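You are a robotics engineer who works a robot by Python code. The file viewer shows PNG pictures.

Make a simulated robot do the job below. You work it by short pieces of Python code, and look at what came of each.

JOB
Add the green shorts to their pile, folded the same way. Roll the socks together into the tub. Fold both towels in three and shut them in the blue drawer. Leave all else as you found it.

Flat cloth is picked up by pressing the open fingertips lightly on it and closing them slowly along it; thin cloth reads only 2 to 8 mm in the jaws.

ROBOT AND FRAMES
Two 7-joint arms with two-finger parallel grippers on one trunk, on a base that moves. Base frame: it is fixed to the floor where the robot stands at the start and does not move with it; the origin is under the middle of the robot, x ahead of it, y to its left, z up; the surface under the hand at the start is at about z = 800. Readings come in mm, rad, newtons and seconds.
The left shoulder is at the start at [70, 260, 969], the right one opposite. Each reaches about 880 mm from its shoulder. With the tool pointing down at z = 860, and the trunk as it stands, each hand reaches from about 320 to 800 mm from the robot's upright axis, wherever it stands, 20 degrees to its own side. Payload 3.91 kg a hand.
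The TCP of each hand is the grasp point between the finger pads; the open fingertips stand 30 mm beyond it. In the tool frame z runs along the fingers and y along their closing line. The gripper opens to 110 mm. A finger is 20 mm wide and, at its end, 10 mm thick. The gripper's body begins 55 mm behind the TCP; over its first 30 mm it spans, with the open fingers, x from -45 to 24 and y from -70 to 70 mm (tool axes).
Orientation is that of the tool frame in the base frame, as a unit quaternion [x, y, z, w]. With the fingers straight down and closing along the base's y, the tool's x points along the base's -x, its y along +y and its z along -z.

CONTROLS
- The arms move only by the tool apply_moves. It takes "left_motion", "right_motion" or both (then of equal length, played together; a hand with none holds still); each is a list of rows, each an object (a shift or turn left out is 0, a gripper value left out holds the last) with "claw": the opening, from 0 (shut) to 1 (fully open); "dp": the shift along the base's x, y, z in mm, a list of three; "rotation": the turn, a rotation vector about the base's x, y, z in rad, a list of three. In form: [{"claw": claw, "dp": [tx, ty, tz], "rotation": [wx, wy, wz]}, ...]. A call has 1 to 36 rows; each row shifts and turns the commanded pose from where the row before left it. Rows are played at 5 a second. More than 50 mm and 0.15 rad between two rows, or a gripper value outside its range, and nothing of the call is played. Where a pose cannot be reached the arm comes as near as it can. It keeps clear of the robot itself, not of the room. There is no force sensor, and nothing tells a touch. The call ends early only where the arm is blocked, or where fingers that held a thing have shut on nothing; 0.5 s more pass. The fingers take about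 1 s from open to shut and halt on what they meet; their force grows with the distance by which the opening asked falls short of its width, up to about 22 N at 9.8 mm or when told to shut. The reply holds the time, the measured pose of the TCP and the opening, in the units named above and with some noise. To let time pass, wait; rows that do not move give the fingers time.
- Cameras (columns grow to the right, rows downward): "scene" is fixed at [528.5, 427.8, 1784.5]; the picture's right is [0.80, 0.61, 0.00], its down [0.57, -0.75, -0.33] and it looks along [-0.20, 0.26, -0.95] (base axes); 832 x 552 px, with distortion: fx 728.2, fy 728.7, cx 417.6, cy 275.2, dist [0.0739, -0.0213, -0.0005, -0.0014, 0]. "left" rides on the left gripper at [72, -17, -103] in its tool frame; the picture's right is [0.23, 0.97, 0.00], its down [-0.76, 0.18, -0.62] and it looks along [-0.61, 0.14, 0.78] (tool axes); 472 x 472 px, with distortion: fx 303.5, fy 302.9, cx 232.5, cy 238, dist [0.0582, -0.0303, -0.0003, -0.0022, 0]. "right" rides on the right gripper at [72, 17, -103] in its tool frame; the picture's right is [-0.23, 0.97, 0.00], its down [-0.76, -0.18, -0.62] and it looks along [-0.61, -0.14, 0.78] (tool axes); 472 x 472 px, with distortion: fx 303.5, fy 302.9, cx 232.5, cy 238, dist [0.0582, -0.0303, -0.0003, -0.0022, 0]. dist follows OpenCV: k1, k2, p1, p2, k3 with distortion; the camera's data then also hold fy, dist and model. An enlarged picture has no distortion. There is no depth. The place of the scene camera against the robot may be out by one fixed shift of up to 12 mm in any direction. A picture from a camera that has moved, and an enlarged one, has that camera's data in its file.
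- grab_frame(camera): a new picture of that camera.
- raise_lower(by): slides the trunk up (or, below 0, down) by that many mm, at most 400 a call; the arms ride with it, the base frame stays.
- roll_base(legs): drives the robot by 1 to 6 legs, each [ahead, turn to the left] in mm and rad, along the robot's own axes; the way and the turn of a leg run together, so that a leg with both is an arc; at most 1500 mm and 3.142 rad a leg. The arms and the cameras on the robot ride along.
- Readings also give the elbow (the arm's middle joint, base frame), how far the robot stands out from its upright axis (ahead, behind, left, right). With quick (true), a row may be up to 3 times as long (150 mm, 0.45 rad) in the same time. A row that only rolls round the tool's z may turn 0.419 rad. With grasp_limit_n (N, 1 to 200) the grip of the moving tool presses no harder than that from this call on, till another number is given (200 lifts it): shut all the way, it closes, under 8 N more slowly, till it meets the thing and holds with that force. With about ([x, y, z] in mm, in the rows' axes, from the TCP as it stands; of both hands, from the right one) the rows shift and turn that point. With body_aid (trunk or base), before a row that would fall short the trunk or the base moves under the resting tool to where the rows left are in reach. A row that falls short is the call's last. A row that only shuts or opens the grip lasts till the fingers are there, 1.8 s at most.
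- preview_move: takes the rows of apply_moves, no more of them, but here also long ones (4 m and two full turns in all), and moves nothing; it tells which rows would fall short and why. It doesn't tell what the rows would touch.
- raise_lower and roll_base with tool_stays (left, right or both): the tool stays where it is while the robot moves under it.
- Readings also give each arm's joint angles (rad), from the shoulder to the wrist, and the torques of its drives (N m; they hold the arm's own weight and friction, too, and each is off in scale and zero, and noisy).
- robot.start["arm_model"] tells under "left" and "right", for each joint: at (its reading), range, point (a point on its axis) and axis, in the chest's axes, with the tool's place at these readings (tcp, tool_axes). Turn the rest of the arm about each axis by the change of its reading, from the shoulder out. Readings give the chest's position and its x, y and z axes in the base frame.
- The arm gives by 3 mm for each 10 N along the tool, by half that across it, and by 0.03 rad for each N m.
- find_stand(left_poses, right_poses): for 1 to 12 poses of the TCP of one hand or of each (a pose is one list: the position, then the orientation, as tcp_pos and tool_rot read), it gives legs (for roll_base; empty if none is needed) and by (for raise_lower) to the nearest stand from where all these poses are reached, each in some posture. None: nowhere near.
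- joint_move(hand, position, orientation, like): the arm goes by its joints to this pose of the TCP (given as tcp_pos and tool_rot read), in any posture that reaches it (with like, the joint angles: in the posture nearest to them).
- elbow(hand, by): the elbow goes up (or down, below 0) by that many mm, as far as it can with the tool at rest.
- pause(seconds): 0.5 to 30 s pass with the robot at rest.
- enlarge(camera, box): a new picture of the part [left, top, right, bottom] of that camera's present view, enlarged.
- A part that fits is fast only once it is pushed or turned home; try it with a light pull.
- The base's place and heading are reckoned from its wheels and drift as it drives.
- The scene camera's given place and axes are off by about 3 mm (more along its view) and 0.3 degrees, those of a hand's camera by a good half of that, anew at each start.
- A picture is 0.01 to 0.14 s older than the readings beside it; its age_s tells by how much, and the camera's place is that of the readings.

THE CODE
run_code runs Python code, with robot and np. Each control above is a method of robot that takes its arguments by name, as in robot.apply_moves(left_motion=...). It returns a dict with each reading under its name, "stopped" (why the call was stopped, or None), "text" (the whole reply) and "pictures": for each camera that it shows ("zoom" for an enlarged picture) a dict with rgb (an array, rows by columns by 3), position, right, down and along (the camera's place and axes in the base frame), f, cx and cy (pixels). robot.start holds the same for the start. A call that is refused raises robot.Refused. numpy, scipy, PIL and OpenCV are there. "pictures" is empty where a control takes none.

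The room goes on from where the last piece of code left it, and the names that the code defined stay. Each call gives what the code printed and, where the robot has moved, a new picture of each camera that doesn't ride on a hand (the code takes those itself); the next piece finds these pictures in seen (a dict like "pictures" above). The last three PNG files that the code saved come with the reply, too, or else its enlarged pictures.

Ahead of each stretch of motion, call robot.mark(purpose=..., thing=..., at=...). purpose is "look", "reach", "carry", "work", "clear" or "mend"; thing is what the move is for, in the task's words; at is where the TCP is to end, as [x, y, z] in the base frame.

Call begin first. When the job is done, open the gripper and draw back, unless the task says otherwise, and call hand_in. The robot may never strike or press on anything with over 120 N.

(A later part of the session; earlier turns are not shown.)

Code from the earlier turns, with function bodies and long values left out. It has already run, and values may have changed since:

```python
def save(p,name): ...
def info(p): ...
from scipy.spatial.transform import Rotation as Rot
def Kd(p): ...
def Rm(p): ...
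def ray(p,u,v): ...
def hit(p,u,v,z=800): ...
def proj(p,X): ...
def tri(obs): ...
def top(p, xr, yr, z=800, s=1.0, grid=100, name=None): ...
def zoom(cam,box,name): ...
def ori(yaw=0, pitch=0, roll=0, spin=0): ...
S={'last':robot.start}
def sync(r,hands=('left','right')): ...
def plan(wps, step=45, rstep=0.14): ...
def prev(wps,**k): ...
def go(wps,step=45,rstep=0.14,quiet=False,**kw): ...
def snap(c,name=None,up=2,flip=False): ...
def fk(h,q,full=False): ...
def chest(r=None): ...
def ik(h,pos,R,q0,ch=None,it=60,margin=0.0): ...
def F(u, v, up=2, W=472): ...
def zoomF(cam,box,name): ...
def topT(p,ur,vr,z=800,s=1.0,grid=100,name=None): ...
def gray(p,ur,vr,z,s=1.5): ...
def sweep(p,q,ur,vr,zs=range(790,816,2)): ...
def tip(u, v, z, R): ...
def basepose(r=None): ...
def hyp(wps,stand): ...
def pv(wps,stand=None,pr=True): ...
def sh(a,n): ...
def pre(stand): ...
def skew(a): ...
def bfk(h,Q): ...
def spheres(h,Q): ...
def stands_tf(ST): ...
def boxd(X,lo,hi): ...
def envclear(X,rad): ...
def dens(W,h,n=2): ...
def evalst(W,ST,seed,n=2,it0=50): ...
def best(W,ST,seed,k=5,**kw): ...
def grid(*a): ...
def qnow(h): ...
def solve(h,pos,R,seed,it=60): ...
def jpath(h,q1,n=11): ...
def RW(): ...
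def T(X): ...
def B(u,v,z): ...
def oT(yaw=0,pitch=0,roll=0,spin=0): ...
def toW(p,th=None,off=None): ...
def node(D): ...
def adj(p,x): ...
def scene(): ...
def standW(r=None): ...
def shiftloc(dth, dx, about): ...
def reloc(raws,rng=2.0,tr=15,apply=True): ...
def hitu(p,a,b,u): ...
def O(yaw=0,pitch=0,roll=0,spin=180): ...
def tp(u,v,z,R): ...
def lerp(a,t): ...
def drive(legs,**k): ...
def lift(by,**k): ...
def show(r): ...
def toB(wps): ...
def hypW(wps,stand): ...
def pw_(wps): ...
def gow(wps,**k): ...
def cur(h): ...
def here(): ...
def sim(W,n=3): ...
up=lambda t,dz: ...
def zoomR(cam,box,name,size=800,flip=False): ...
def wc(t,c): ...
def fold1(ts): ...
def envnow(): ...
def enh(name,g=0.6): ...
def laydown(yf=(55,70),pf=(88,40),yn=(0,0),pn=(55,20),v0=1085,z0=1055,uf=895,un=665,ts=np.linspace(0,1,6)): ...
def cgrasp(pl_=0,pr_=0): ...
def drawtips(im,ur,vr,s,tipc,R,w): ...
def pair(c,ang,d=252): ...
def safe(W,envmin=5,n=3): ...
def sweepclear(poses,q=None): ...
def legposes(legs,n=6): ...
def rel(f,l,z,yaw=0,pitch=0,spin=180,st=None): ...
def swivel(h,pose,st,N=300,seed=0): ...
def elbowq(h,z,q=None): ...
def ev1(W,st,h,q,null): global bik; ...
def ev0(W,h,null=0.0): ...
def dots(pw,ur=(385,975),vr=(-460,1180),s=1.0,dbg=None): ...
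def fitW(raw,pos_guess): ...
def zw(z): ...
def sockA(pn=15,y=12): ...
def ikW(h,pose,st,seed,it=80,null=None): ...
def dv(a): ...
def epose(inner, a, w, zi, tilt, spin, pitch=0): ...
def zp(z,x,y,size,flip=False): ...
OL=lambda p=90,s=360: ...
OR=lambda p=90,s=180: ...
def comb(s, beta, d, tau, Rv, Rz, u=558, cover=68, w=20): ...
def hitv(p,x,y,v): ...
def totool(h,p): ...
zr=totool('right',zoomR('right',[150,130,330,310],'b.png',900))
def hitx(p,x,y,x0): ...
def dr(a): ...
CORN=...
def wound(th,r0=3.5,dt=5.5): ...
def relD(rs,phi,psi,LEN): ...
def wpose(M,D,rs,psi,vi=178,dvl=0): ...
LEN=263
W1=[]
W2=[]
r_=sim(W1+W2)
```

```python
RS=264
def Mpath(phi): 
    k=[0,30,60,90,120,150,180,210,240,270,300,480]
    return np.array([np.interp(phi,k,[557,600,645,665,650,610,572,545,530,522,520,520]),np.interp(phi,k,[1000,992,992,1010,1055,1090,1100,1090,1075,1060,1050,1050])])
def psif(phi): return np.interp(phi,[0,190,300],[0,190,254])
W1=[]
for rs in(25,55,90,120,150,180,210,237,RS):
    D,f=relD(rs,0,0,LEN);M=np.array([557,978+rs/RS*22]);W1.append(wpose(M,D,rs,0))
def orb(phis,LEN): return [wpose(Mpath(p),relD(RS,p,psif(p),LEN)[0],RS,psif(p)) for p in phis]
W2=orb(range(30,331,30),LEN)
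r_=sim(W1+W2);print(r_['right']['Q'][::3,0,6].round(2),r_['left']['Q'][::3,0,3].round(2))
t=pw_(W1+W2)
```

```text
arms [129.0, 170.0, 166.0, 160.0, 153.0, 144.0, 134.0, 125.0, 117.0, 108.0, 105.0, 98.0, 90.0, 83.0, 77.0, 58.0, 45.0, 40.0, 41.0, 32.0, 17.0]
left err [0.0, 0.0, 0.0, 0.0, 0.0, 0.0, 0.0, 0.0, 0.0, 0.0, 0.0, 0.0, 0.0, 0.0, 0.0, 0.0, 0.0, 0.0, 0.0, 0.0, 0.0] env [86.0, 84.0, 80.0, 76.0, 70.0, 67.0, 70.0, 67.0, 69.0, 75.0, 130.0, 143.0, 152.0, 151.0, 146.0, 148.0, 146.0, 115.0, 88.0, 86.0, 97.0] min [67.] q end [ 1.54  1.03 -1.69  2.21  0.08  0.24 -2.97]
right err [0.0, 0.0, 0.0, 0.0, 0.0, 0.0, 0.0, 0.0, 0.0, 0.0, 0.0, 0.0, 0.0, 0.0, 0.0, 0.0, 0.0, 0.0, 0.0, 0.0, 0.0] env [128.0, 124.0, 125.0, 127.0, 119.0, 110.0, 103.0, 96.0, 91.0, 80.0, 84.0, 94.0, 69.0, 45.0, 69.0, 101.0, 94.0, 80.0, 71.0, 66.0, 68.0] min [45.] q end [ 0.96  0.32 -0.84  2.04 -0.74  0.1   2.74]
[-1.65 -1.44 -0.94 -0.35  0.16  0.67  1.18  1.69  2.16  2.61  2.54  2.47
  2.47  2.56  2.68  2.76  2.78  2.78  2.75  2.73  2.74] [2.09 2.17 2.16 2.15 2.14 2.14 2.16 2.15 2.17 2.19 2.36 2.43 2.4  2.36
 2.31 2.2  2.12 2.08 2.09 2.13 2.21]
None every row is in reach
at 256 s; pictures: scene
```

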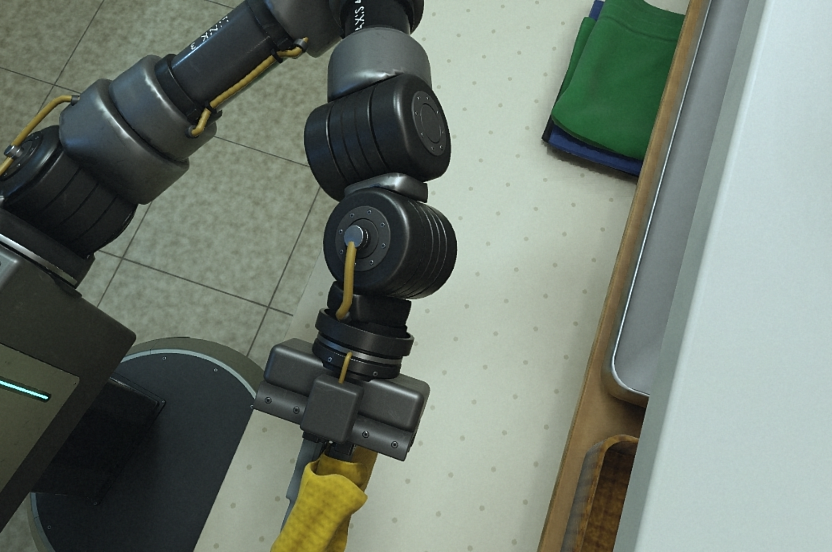

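```python
robot.mark(purpose='work',thing='socks',at=B(*W1[-1]['right'][0]).tolist())
gow([dict(left=tp(562,198,1224,OL(74)))],grasp_limit_n=7,quiet=True)
gow(W1[:4])
pr=snap('right','a.png');pl=snap('left','b.png',flip=True)
```

```text
t 262.0 stopped: None chest z 1109.8
  left tip [ 577.4  191.2 1229.6] z [ 0.   -1.   -0.01] y [1. 0. 0.] w 5.5 elb [ 462.  699. 1196.] q [ 1.98  1.02 -1.68  2.14  0.    0.3   1.88]
  right tip [556.1 239.9 989.1] z [-0.  1.  0.] y [-0.5   0.   -0.87] w 4.0 elb [ 432. -263.  978.] q [ 1.18  0.42 -1.38  1.87 -0.22  0.28  0.18]
pic 102 right [541. 291. 937.]
pic 103 left [ 425.  482. 1158.]
at 262 s; pictures: scene, a.png, b.png
```

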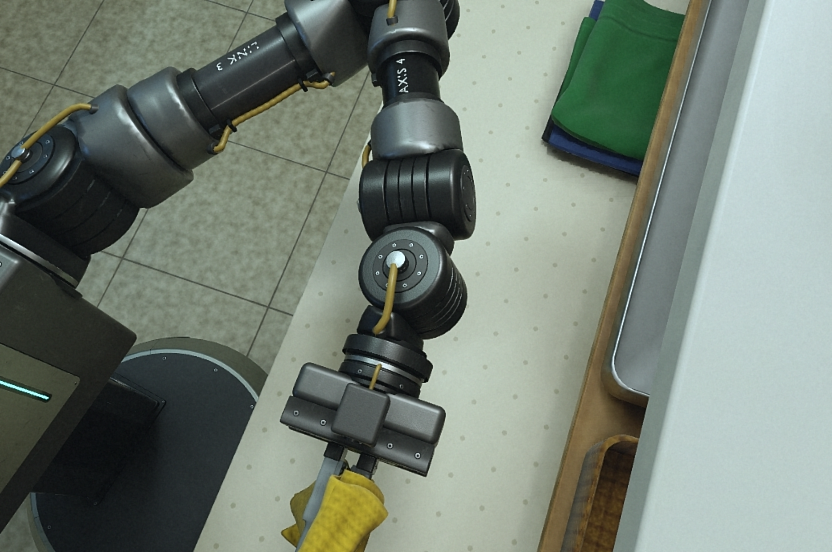

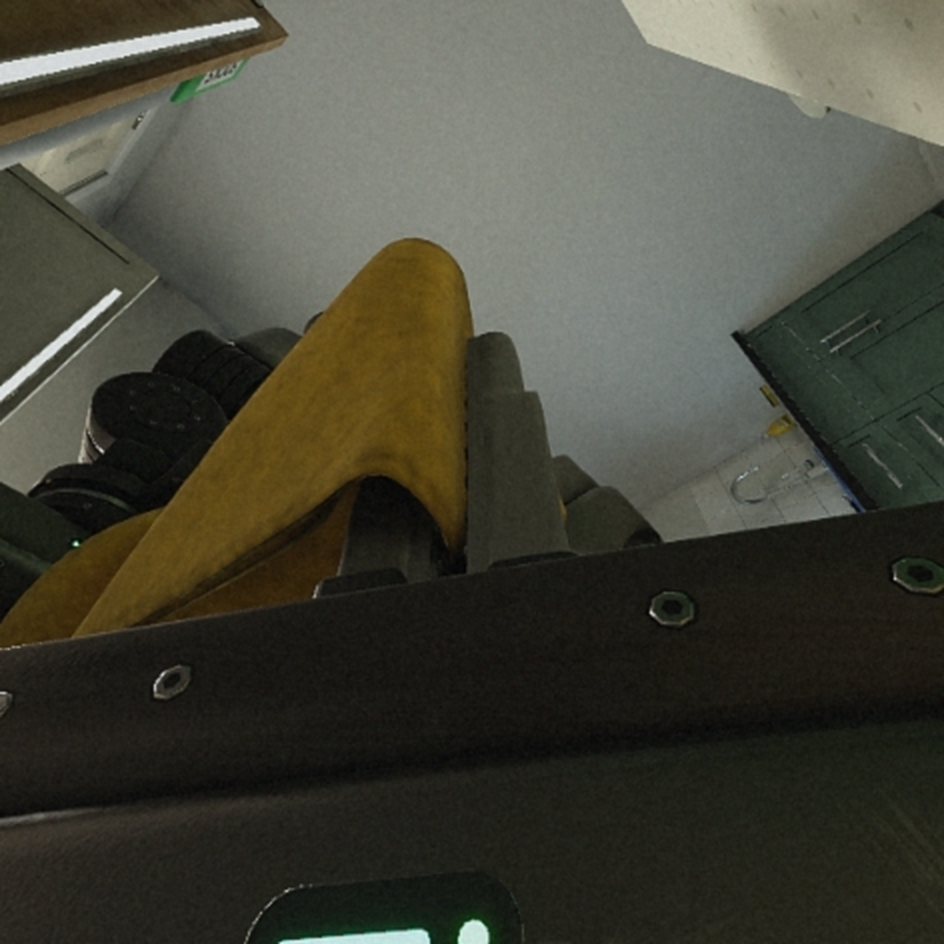

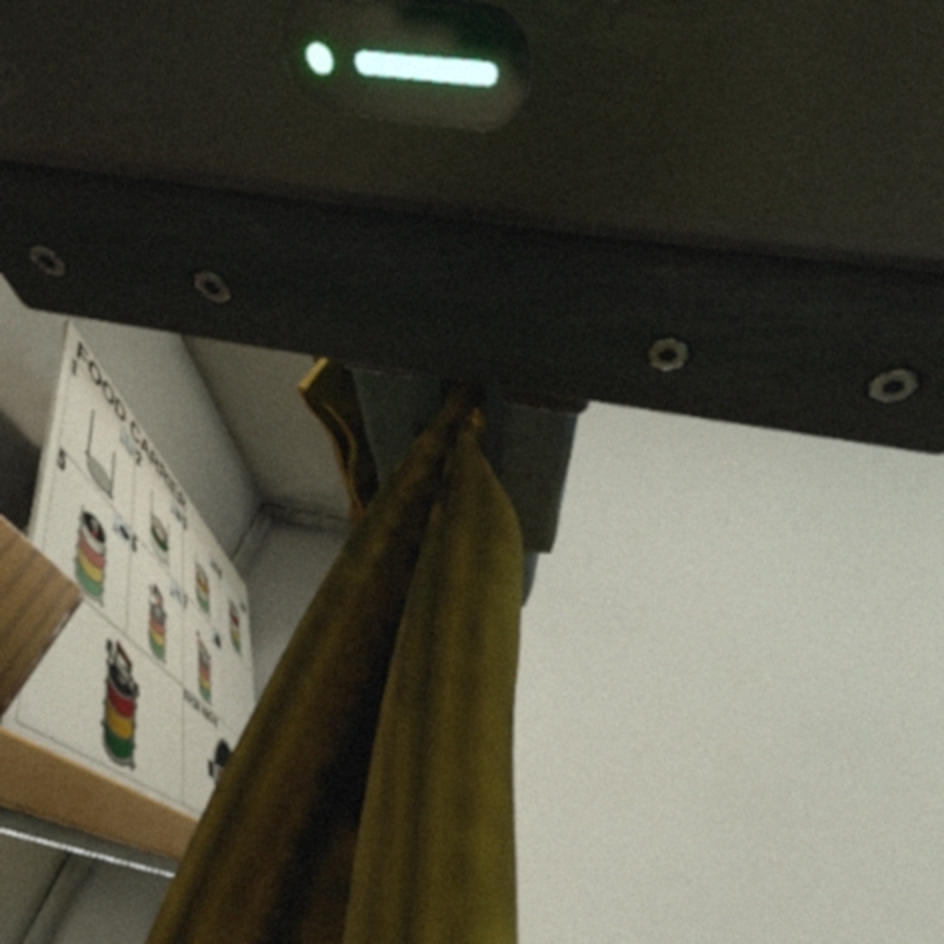

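```python
pt=totool('right',pr)
print(hitx(pt,375/2,476/2,12).round(),hitx(pt,460/2,560/2,5).round(),hitx(pt,410/2,238/2,13).round())
# plane of the free run: through the finger's corner, toward the left hand
dirv=np.array([np.cos(np.radians(120)),-np.sin(np.radians(120)),0]);nrm=np.cross(dirv,[0,0,1]);P0=np.array([13,-17,0])
def hitp(p,x,y,P0,n):
    r=ray(p,x,y);o=np.array(p['position']);return o+r*((P0-o)@n)/(r@n)
for px in[(345,485),(250,560),(150,622),(300,340),(165,510),(75,635)]:
    X=hitp(pt,px[0]/2,px[1]/2,P0,nrm);print(px,'along',((X-P0)@dirv).round(),'z',X[2].round())
zoomR('scene',[250,440,420,552],'c.png',900);zoomR('right',[120,110,320,310],'b.png',900)
```

```text
[ 12. -13. -20.] [  5.   0. -37.] [ 13. -16. 107.]
(345, 485) along 2.0 z -22.0
(250, 560) along 30.0 z -21.0
(150, 622) along 73.0 z -13.0
(300, 340) along 62.0 z 118.0
(165, 510) along 122.0 z 64.0
(75, 635) along 144.0 z 21.0
at 262 s; pictures: c.png, b.png
```

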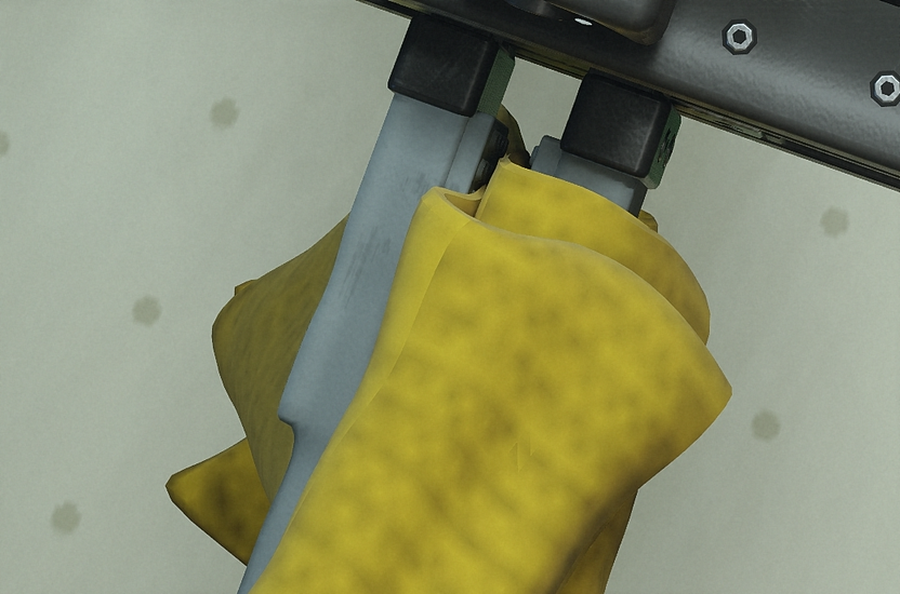

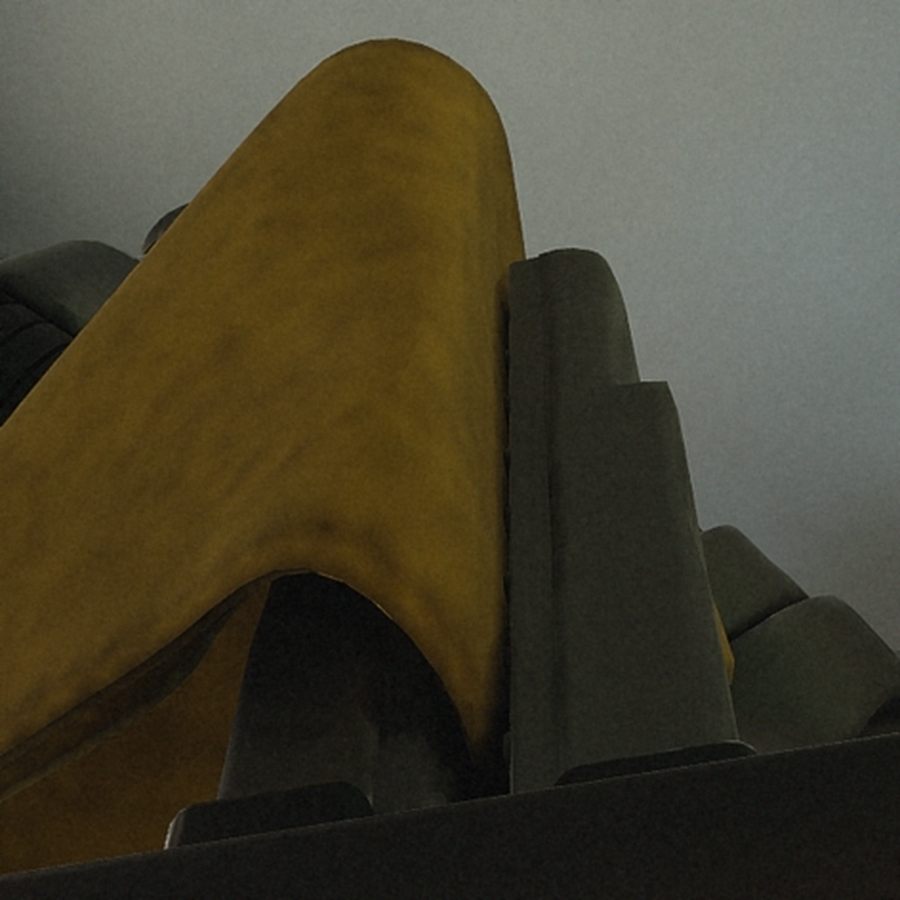

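```python
LEN=273
W1=[]
for rs,L_ in[(140,271),(165,273),(190,273),(215,273),(240,273),(RS,273)]:
    D,f=relD(rs,0,0,L_);M=np.array([557,978+rs/RS*22]);W1.append(wpose(M,D,rs,0))
gow(W1)
pr=snap('right','a.png');pl=snap('left','b.png',flip=True);zoomR('scene',[230,420,430,552],'c.png',900)
```

```text
t 267.2 stopped: None chest z 1109.9
  left tip [ 572.2  191.7 1198.2] z [ 0.   -1.   -0.01] y [1. 0. 0.] w 5.5 elb [ 463.  703. 1180.] q [ 1.91  1.04 -1.7   2.19  0.02  0.26  1.81]
  right tip [ 556.5  240.2 1001.2] z [ 0.  1. -0.] y [-0.1   0.    0.99] w 4.2 elb [ 420. -240.  930.] q [ 1.01  0.36 -1.05  1.88 -0.55  0.23  2.62]
pic 104 right [ 419.  250. 1010.]
pic 105 left [ 420.  480. 1127.]
at 268 s; pictures: scene, a.png, b.png, c.png
```

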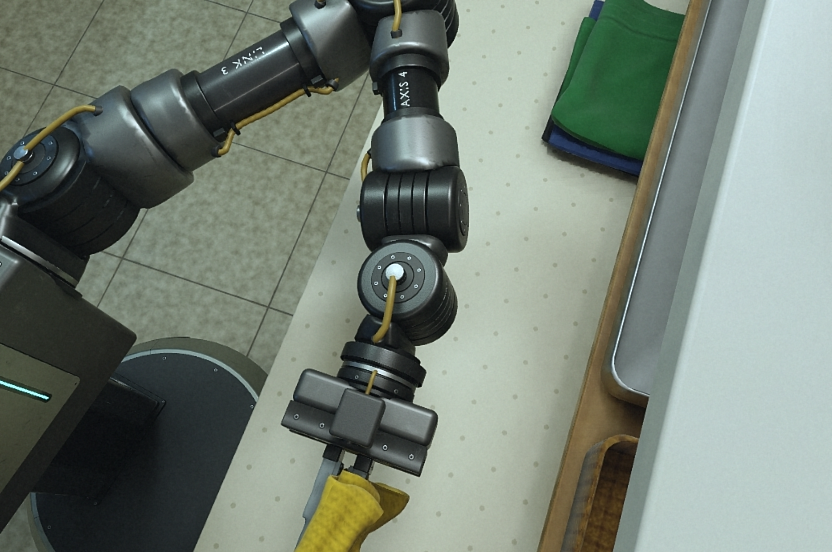

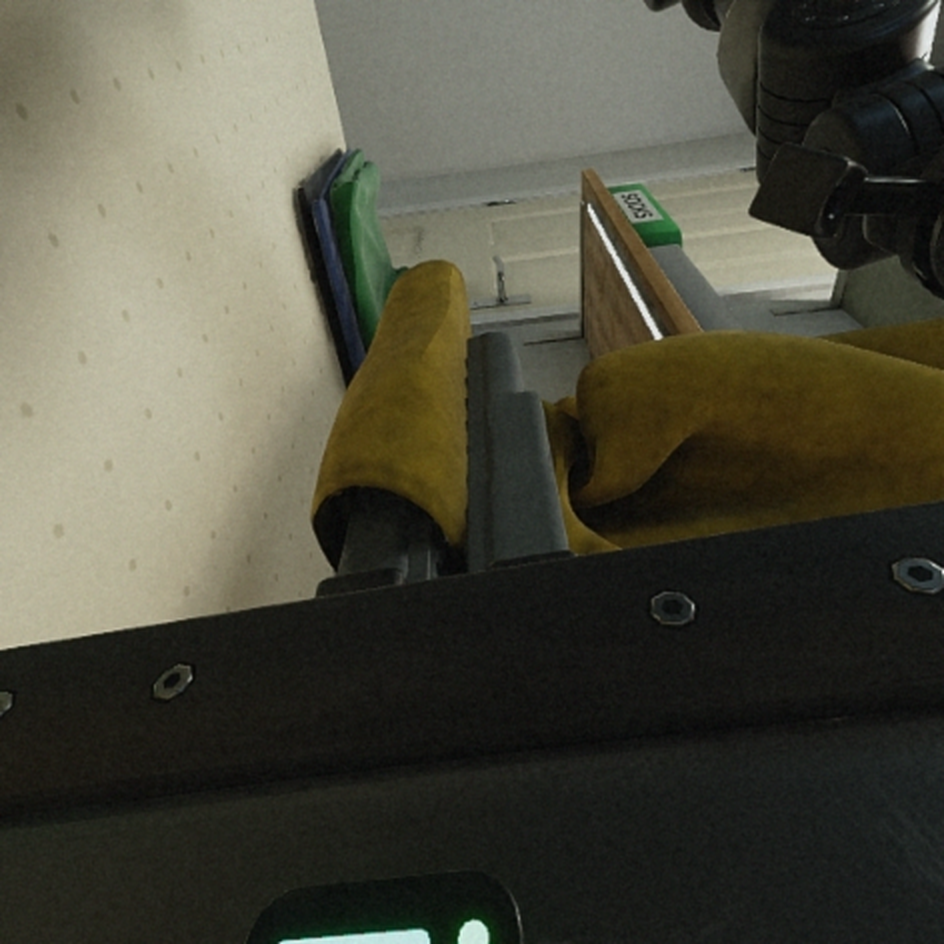

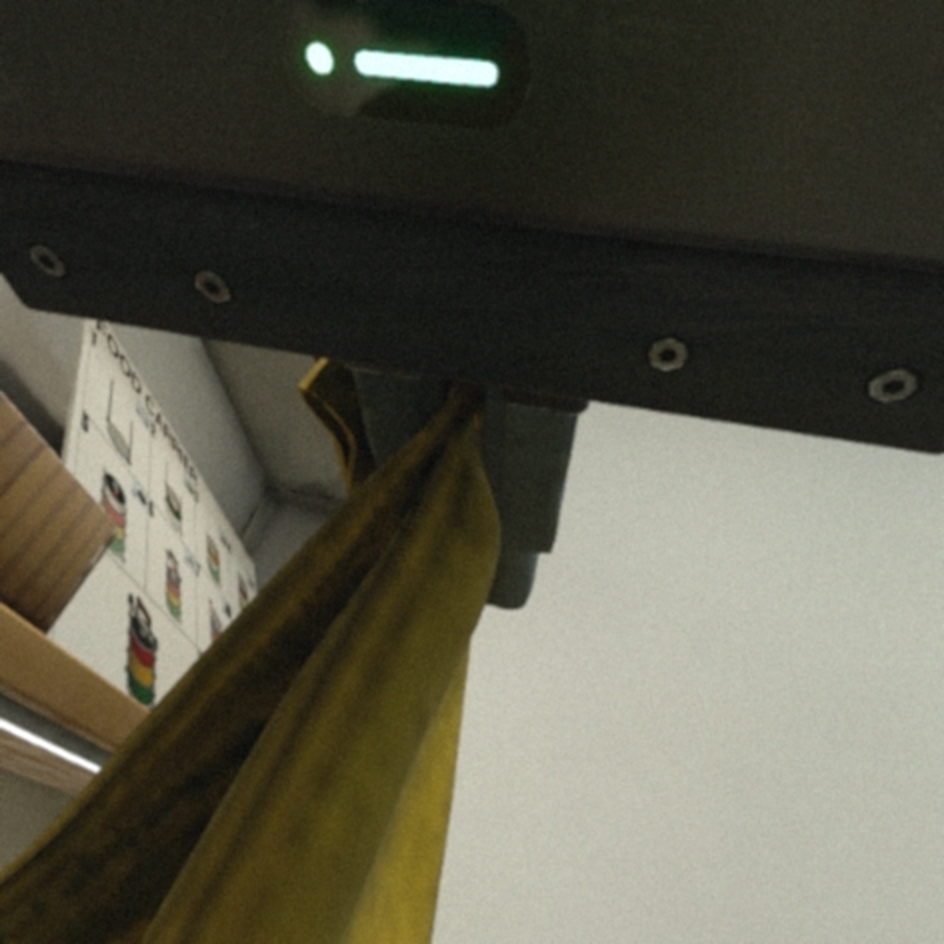

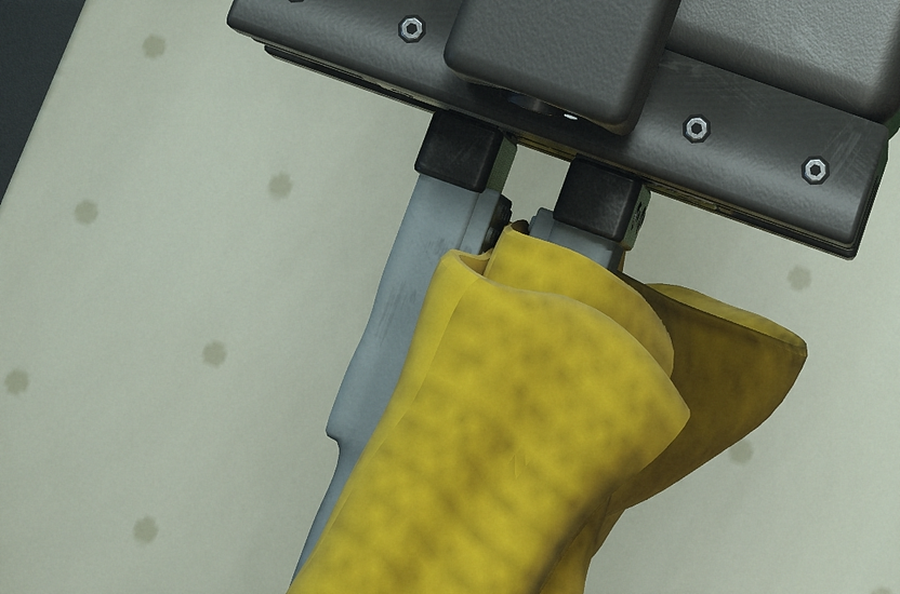

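```python
LEN=275
W2=orb([25,50,75,100,125,150],LEN)
if safe(W2):
    gow(W2);envnow()
    pr=snap('right','a.png');pl=snap('left','b.png',flip=True);zoomR('scene',[230,400,480,552],'c.png',900)
```

```text
arms [117.0, 114.0, 108.0, 102.0, 94.0, 89.0, 83.0]
left err [0.0, 0.0, 0.0, 0.0, 0.0, 0.0, 0.0] env [75.0, 127.0, 148.0, 157.0, 164.0, 141.0, 136.0] min [75.] q end [ 1.13  1.05 -1.54  2.32  0.05  0.17 -1.45]
right err [0.0, 0.0, 0.0, 0.0, 0.0, 0.0, 0.0] env [79.0, 82.0, 93.0, 81.0, 59.0, 47.0, 69.0] min [47.] q end [ 1.14  0.24 -0.84  1.69 -0.77  0.3   2.68]
None every row is in reach
t 273.6 stopped: None chest z 1111.0
  left tip [518.3 191.  979.9] z [ 0. -1.  0.] y [-0.87 -0.    0.5 ] w 5.5 elb [ 462.  706. 1057.] q [ 1.36  1.05 -1.86  2.33  0.22  0.16 -1.45]
  right tip [ 608.9  240.7 1090.8] z [ 0.  1. -0.] y [-0.11  0.    0.99] w 4.0 elb [ 459. -223.  997.] q [ 1.21  0.29 -0.98  1.71 -0.62  0.32  2.74]
{'left': [440.0, 400.0, 339.0, 279.0, 205.0, 224.0, 222.0, 215.0, 208.0, 221.0, 250.0, 223.0, 171.0, 240.0, 247.0], 'right': [520.0, 461.0, 383.0, 309.0, 226.0, 196.0, 142.0, 88.0, 69.0, 82.0, 72.0, 95.0, 167.0, 103.0, 110.0]}
pic 106 right [ 468.  267. 1100.]
pic 107 left [ 433.  484. 1034.]
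at 274 s; pictures: scene, a.png, b.png, c.png
```

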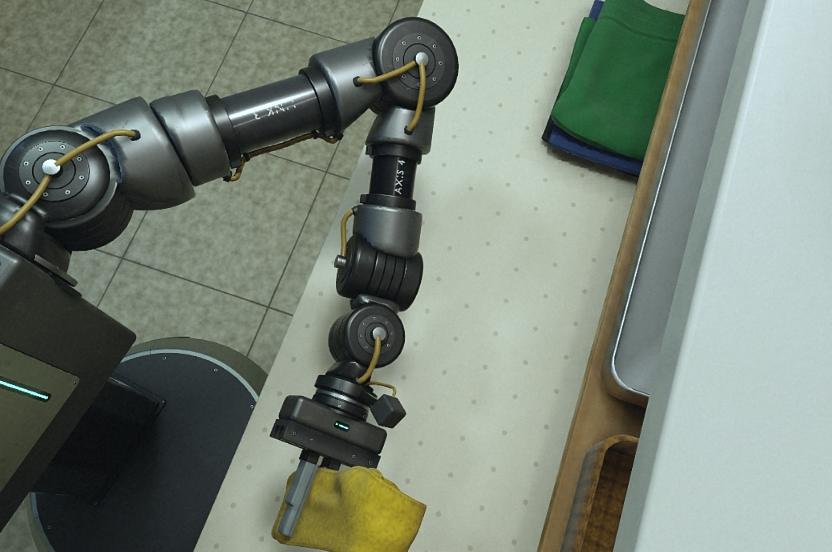

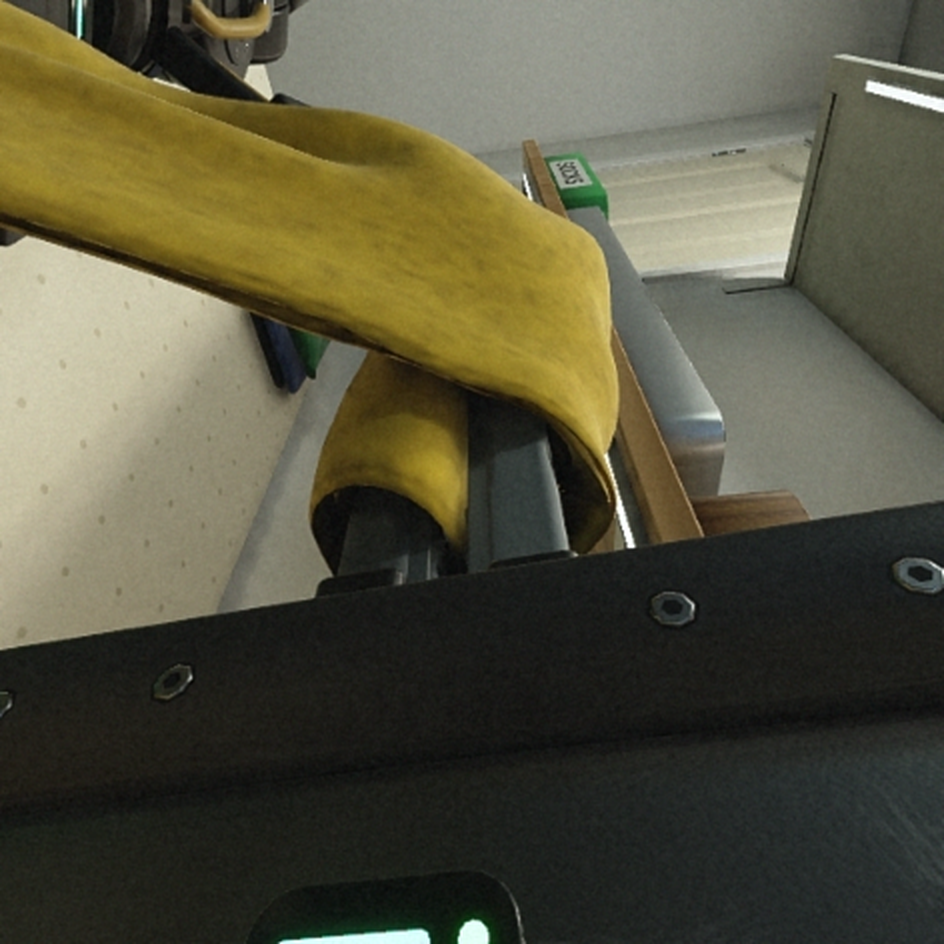

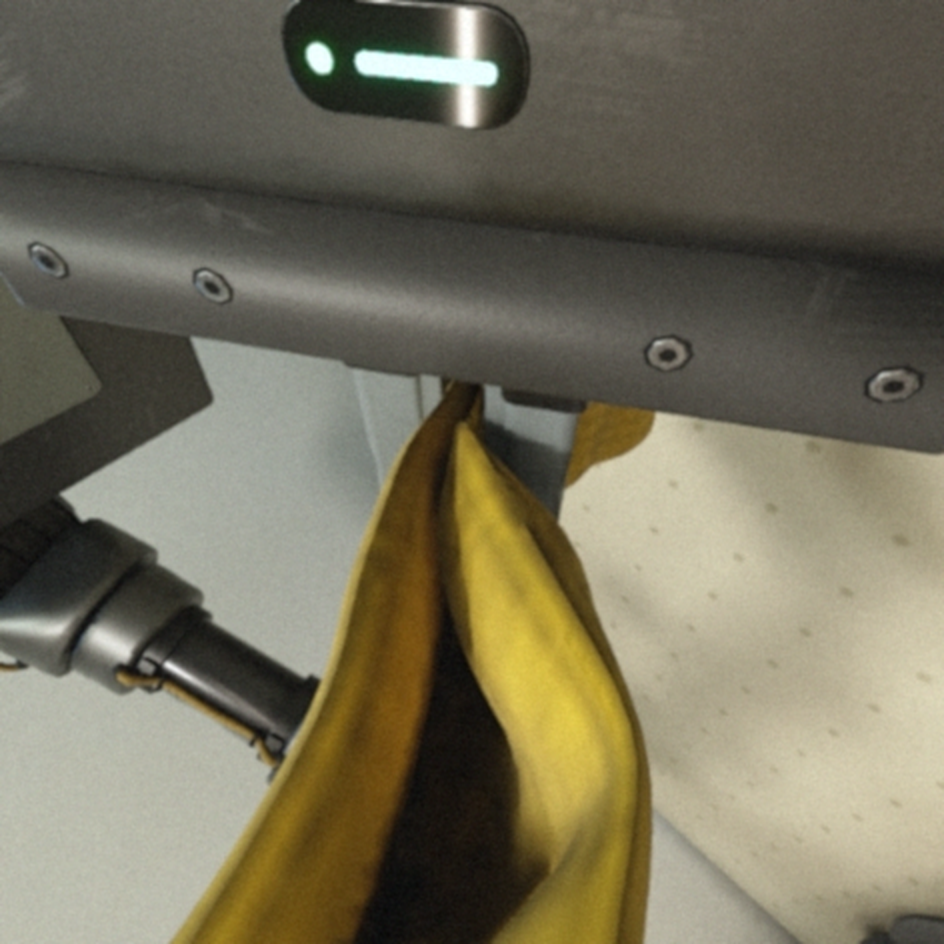

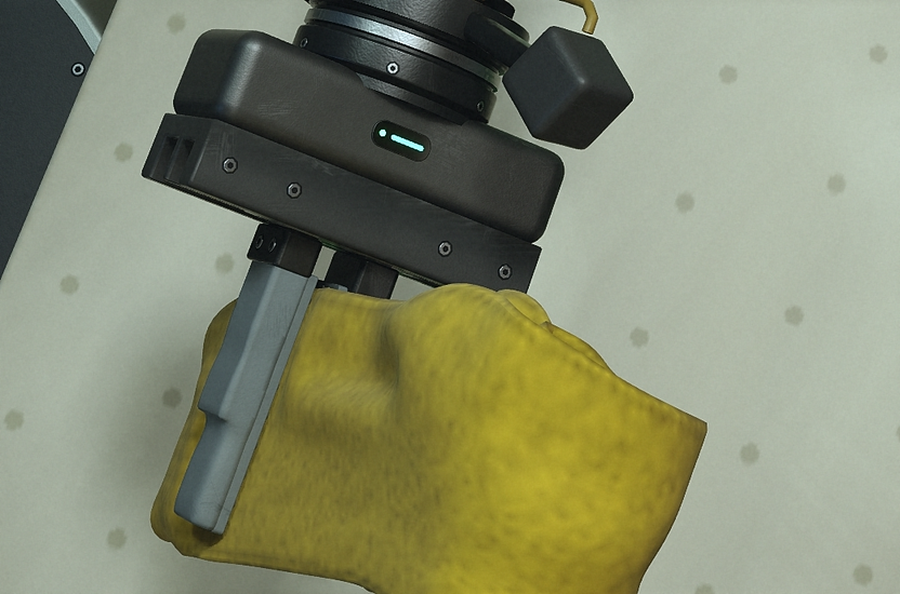

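```python
pt=totool('right',pr)
for px in[(520,402),(470,385),(380,350),(200,290),(0,222),(605,500),(312,520),(365,487)]:
    r=ray(pt,px[0]/2,px[1]/2);o=pt['position'];print(px,[(o+r*(z-o[2])/r[2]).round()[:2].tolist() for z in(-35,-25,-15,-5)])
r=S['last'];Rt=Rot.from_quat(r['right_tool_rot']).as_matrix();print('L tcp in R frame',(Rt.T@(np.array(r['left_tcp_pos'])-r['right_tcp_pos'])).round())
zoomR('right',[120,80,340,300],'b.png',900)
```

```text
(520, 402) [[30.0, 14.0], [24.0, 14.0], [18.0, 13.0], [11.0, 13.0]]
(470, 385) [[34.0, 8.0], [28.0, 7.0], [23.0, 6.0], [17.0, 5.0]]
(380, 350) [[41.0, -2.0], [37.0, -4.0], [32.0, -7.0], [28.0, -9.0]]
(200, 290) [[53.0, -19.0], [50.0, -24.0], [47.0, -30.0], [44.0, -35.0]]
(0, 222) [[64.0, -36.0], [63.0, -43.0], [62.0, -51.0], [60.0, -59.0]]
(605, 500) [[10.0, 23.0], [1.0, 24.0], [-8.0, 25.0], [-17.0, 26.0]]
(312, 520) [[17.0, -20.0], [8.0, -26.0], [0.0, -31.0], [-8.0, -37.0]]
(365, 487) [[21.0, -10.0], [13.0, -14.0], [6.0, -18.0], [-2.0, -22.0]]
L tcp in R frame [ 102. -101.   11.]
at 274 s; pictures: b.png
```

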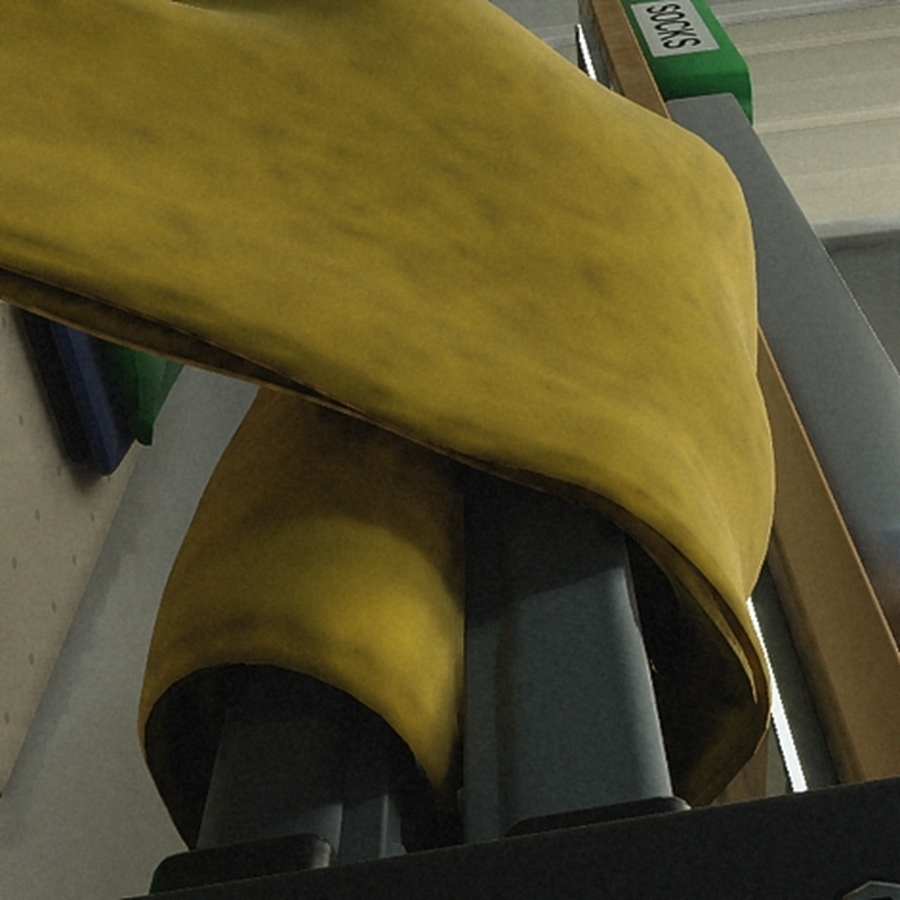

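```python
def orb(phis,LEN,dvl=0): return [wpose(Mpath(p),relD(RS,p,psif(p),LEN)[0],RS,psif(p),dvl=dvl) for p in phis]
W2=orb([175],275,-4)+orb([200,225,250,275],276,-7)
print([relD(RS,p,psif(p),276)[0].round() for p in(275,300,325,350)])
if safe(W2):
    gow(W2)
    pr=snap('right','a.png');pl=snap('left','b.png',flip=True);zoomR('scene',[180,400,430,552],'c.png',900)
```

```text
[array([ 92., -21.]), array([83.,  9.]), array([64., 28.]), array([42., 36.])]
arms [83.0, 68.0, 54.0, 46.0, 44.0, 46.0]
left err [0.0, 0.0, 0.0, 0.0, 0.0, 0.0] env [136.0, 134.0, 133.0, 134.0, 100.0, 74.0] min [74.] q end [ 1.43  0.97 -1.65  2.05  0.08  0.34 -2.77]
right err [0.0, 0.0, 0.0, 0.0, 0.0, 0.0] env [69.0, 95.0, 104.0, 89.0, 78.0, 71.0] min [69.] q end [ 0.97  0.3  -0.82  2.04 -0.76  0.1   2.75]
None every row is in reach
t 277.1 stopped: None chest z 1110.7
  left tip [ 612.5  184.1 1037. ] z [-0. -1. -0.] y [-0.5   0.   -0.86] w 5.7 elb [ 491.  683. 1101.] q [ 1.56  0.97 -1.84  2.06  0.19  0.33 -2.75]
  right tip [ 521.9  239.8 1060.9] z [ 0.  1. -0.] y [-0.11  0.    0.99] w 4.2 elb [ 429. -244.  950.] q [ 1.06  0.36 -0.97  2.05 -0.6   0.11  2.78]
pic 108 right [ 386.  239. 1069.]
pic 109 left [ 426.  474. 1089.]
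at 278 s; pictures: scene, a.png, b.png, c.png
```

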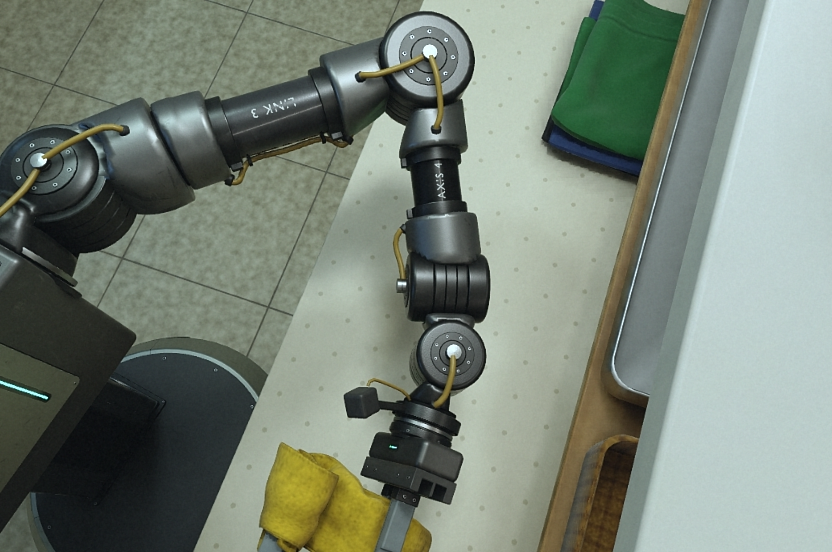

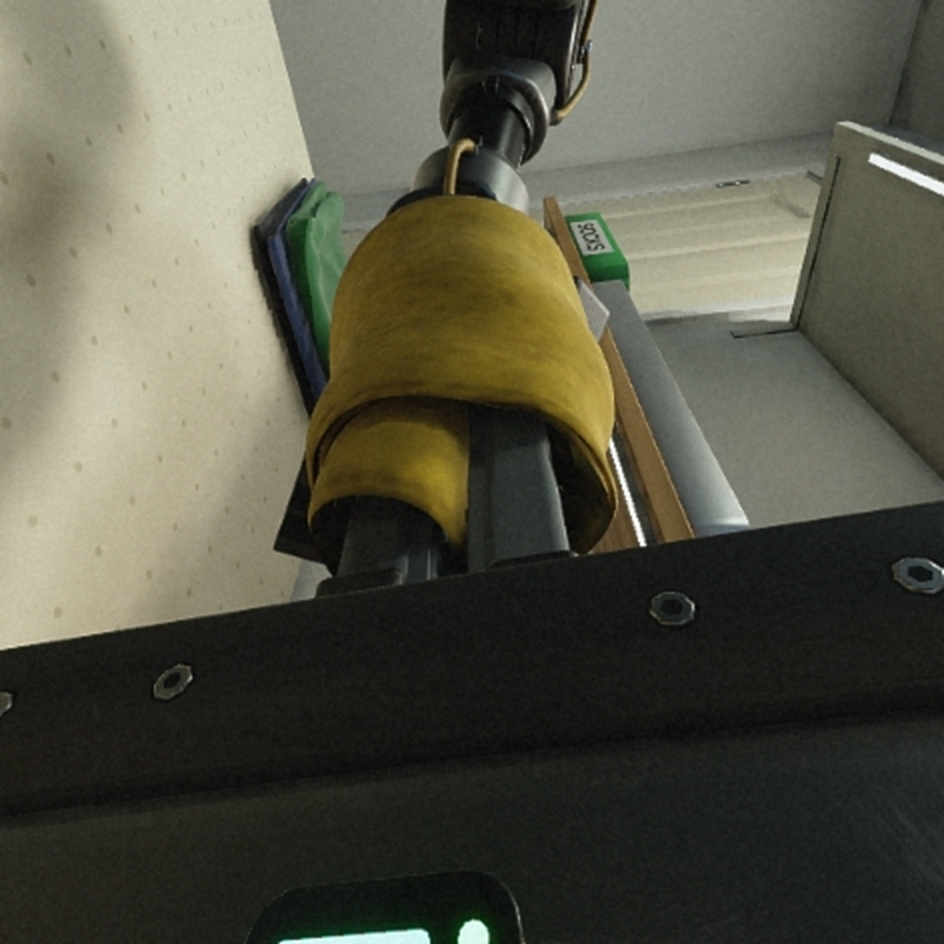

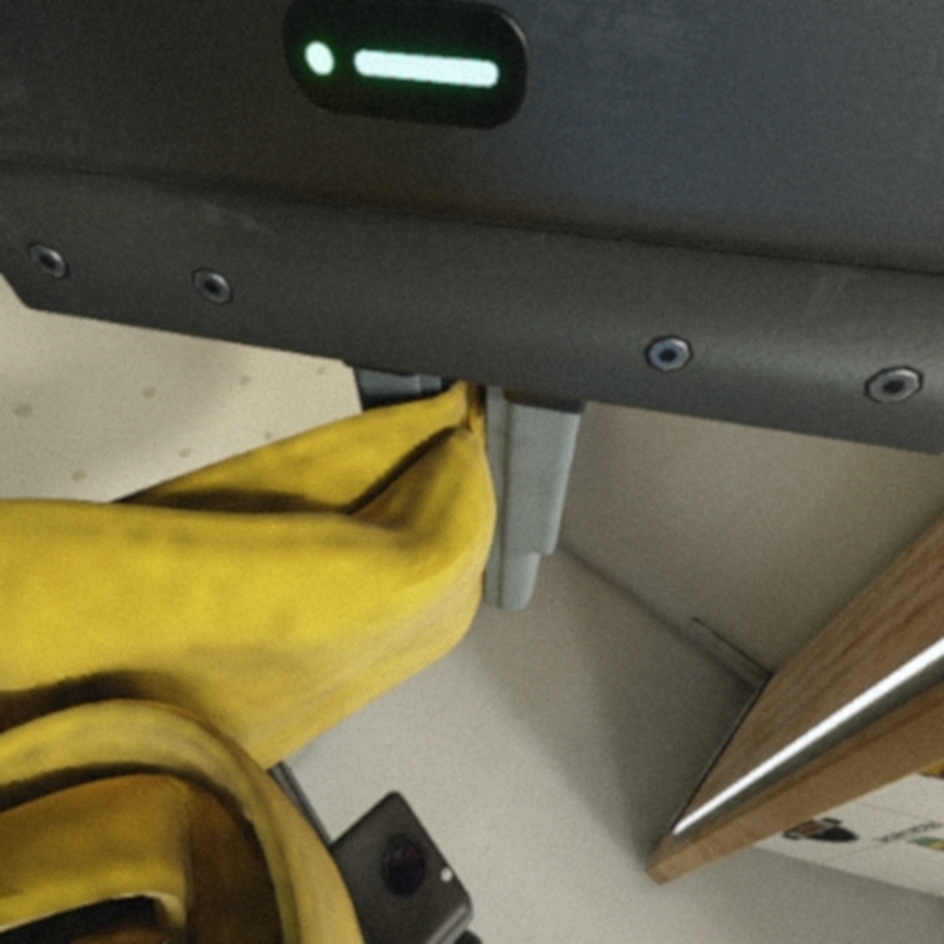

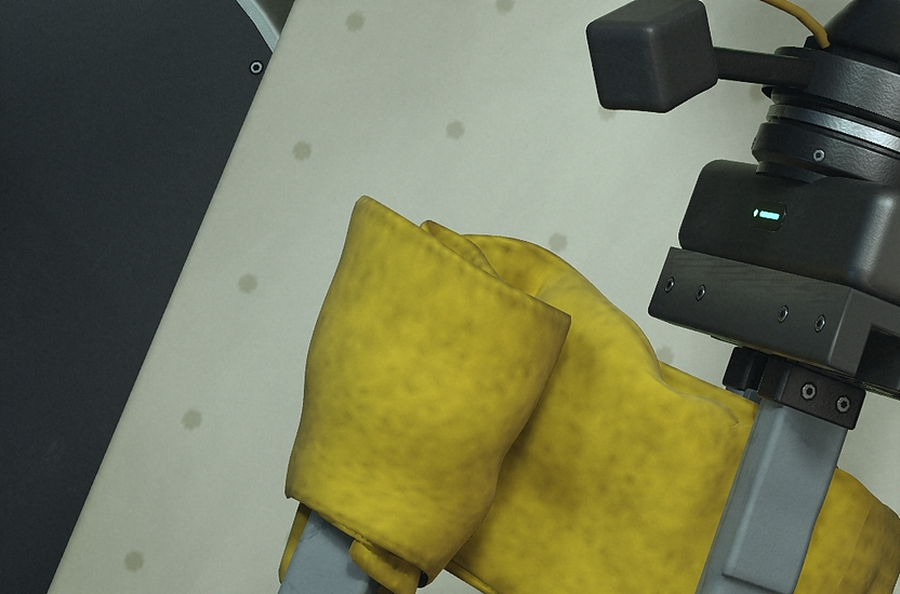

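```python
zs=zw(zoomR('scene',[180,400,430,552],'c.png',900))
im=top(zs,(450,700),(170,340),1065,4,grid=20,name='a.png')
for h in('left','right'):
    p,R=cur(h);tip=p+30*R.as_matrix()[:,2];print(h,tip.round(),R.as_matrix()[:,0].round(2))
for px,z in[((362,196),1061),((571,318),1065),((287,495),1070),((497,480),1061),((310,350),1061),((500,237),1030),((722,580),1051),((848,428),1045)]: print(px,hit(*zp(zs,*px,900),z).round())
```

```text
left [ 614.  184. 1037.] [-0.86 -0.    0.51]
right [ 522.  240. 1058.] [-0.99  0.   -0.1 ]
(362, 196) [ 489.  274. 1061.]
(571, 318) [ 554.  262. 1065.]
(287, 495) [ 502.  198. 1070.]
(497, 480) [ 550.  218. 1061.]
(310, 350) [ 492.  232. 1061.]
(500, 237) [ 523.  277. 1030.]
(722, 580) [ 613.  214. 1051.]
(848, 428) [ 631.  261. 1045.]
at 278 s; pictures: c.png, a.png
```

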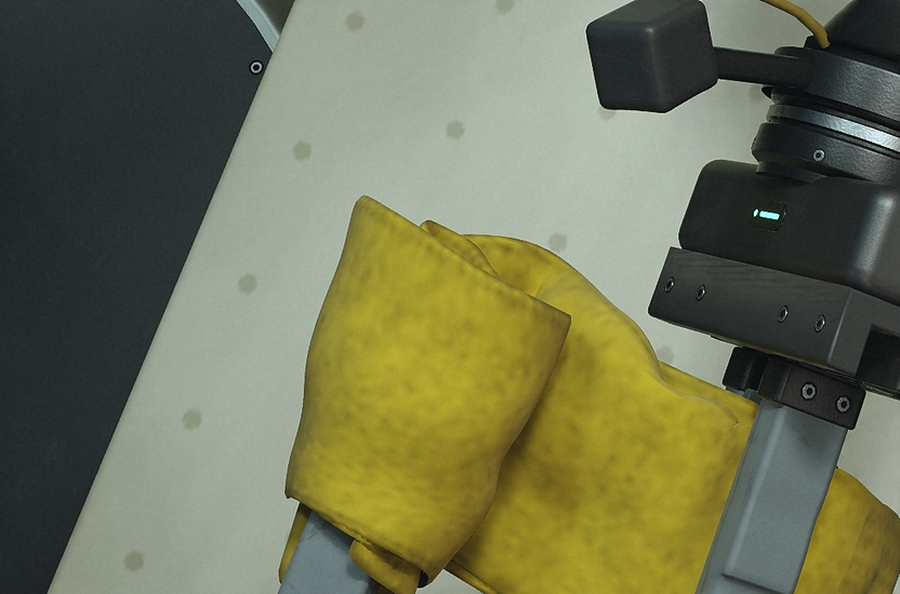

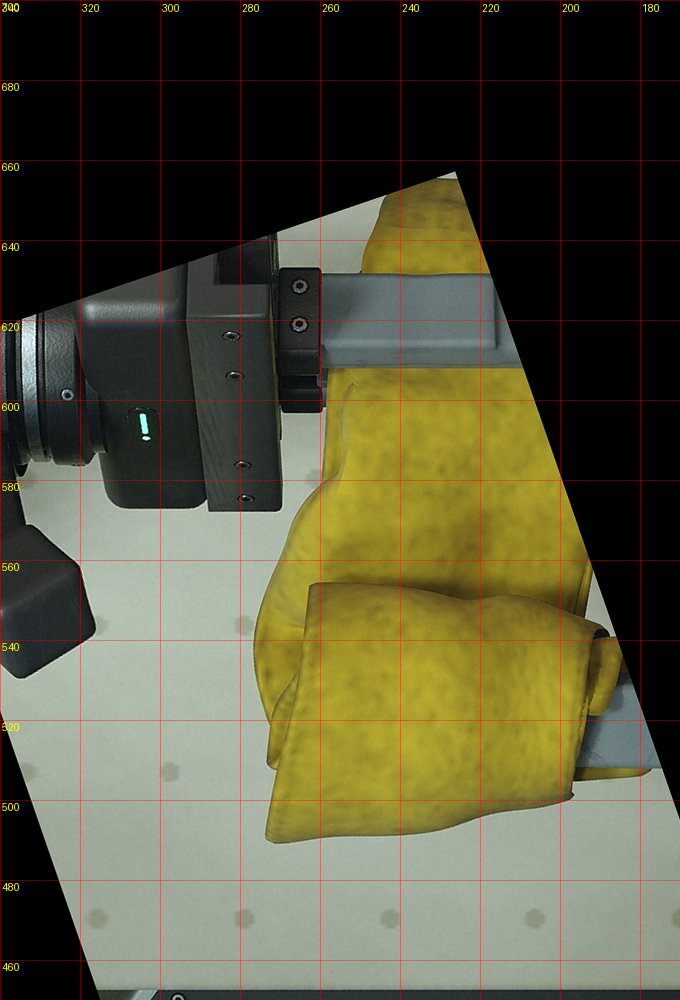

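```python
W3=orb([300],276,-2)+orb([322,338],276,2)
M0=Mpath(338)
for a,w,dvl in[(318,9,4),(340,13,6),(362,13,8),(385,13,8),(408,13,8),(430,13,8),(452,13,8),(472,13,8)]:
    rr=np.interp(a,[318,360,450,480],[61,61,54,55])
    d=wpose(M0,rr*dr(a),RS,254,dvl=dvl);d['left']=d['left']+(w/110,);d['step']=14;W3.append(d)
for w in W3: print((w['left'][0]-w['right'][0]).round(),end=' ')
if safe(W3):
    gow(W3[:7])
    pr=snap('right','a.png');pl=snap('left','b.png',flip=True);zoomR('scene',[180,400,430,552],'c.png',900)
```

```text
[83.  9.  9.] [67. 13. 27.] [52. 13. 34.] [41. 15. 45.] [21. 17. 57.] [-2. 19. 61.] [-25.  19.  54.] [-43.  19.  38.] [-52.  19.  19.] [-54.  19.  -2.] [-51.  19. -21.] arms [46.0, 43.0, 32.0, 23.0, 22.0, 23.0, 24.0, 22.0, 17.0, 10.0, 7.0, 14.0]
left err [0.0, 0.0, 0.0, 0.0, 0.0, 0.0, 0.0, 0.0, 8.0, 16.0, 26.0, 28.0] env [74.0, 73.0, 82.0, 95.0, 105.0, 124.0, 147.0, 170.0, 183.0, 189.0, 140.0, 60.0] min [60.] q end [ 0.53  0.89 -0.46  2.51 -0.58  0.07 -3.  ]
right err [0.0, 0.0, 0.0, 0.0, 0.0, 0.0, 0.0, 0.0, 0.0, 0.0, 0.0, 0.0] env [98.0, 84.0, 79.0, 75.0, 73.0, 72.0, 71.0, 71.0, 71.0, 71.0, 70.0, 70.0] min [70.] q end [ 0.97  0.32 -0.85  2.04 -0.72  0.1   2.74]
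None left hand would fall short: row 8, 9, 10, 11 (row 8: joint 4 at its end (1 is at the shoulder); short by 12.0 mm and 0.0 rad; the last pose is in reach with the trunk moved by 50.0 mm; with body_aid the robot looks for a place from which the rows are in reach)
at 278 s; pictures: scene
```

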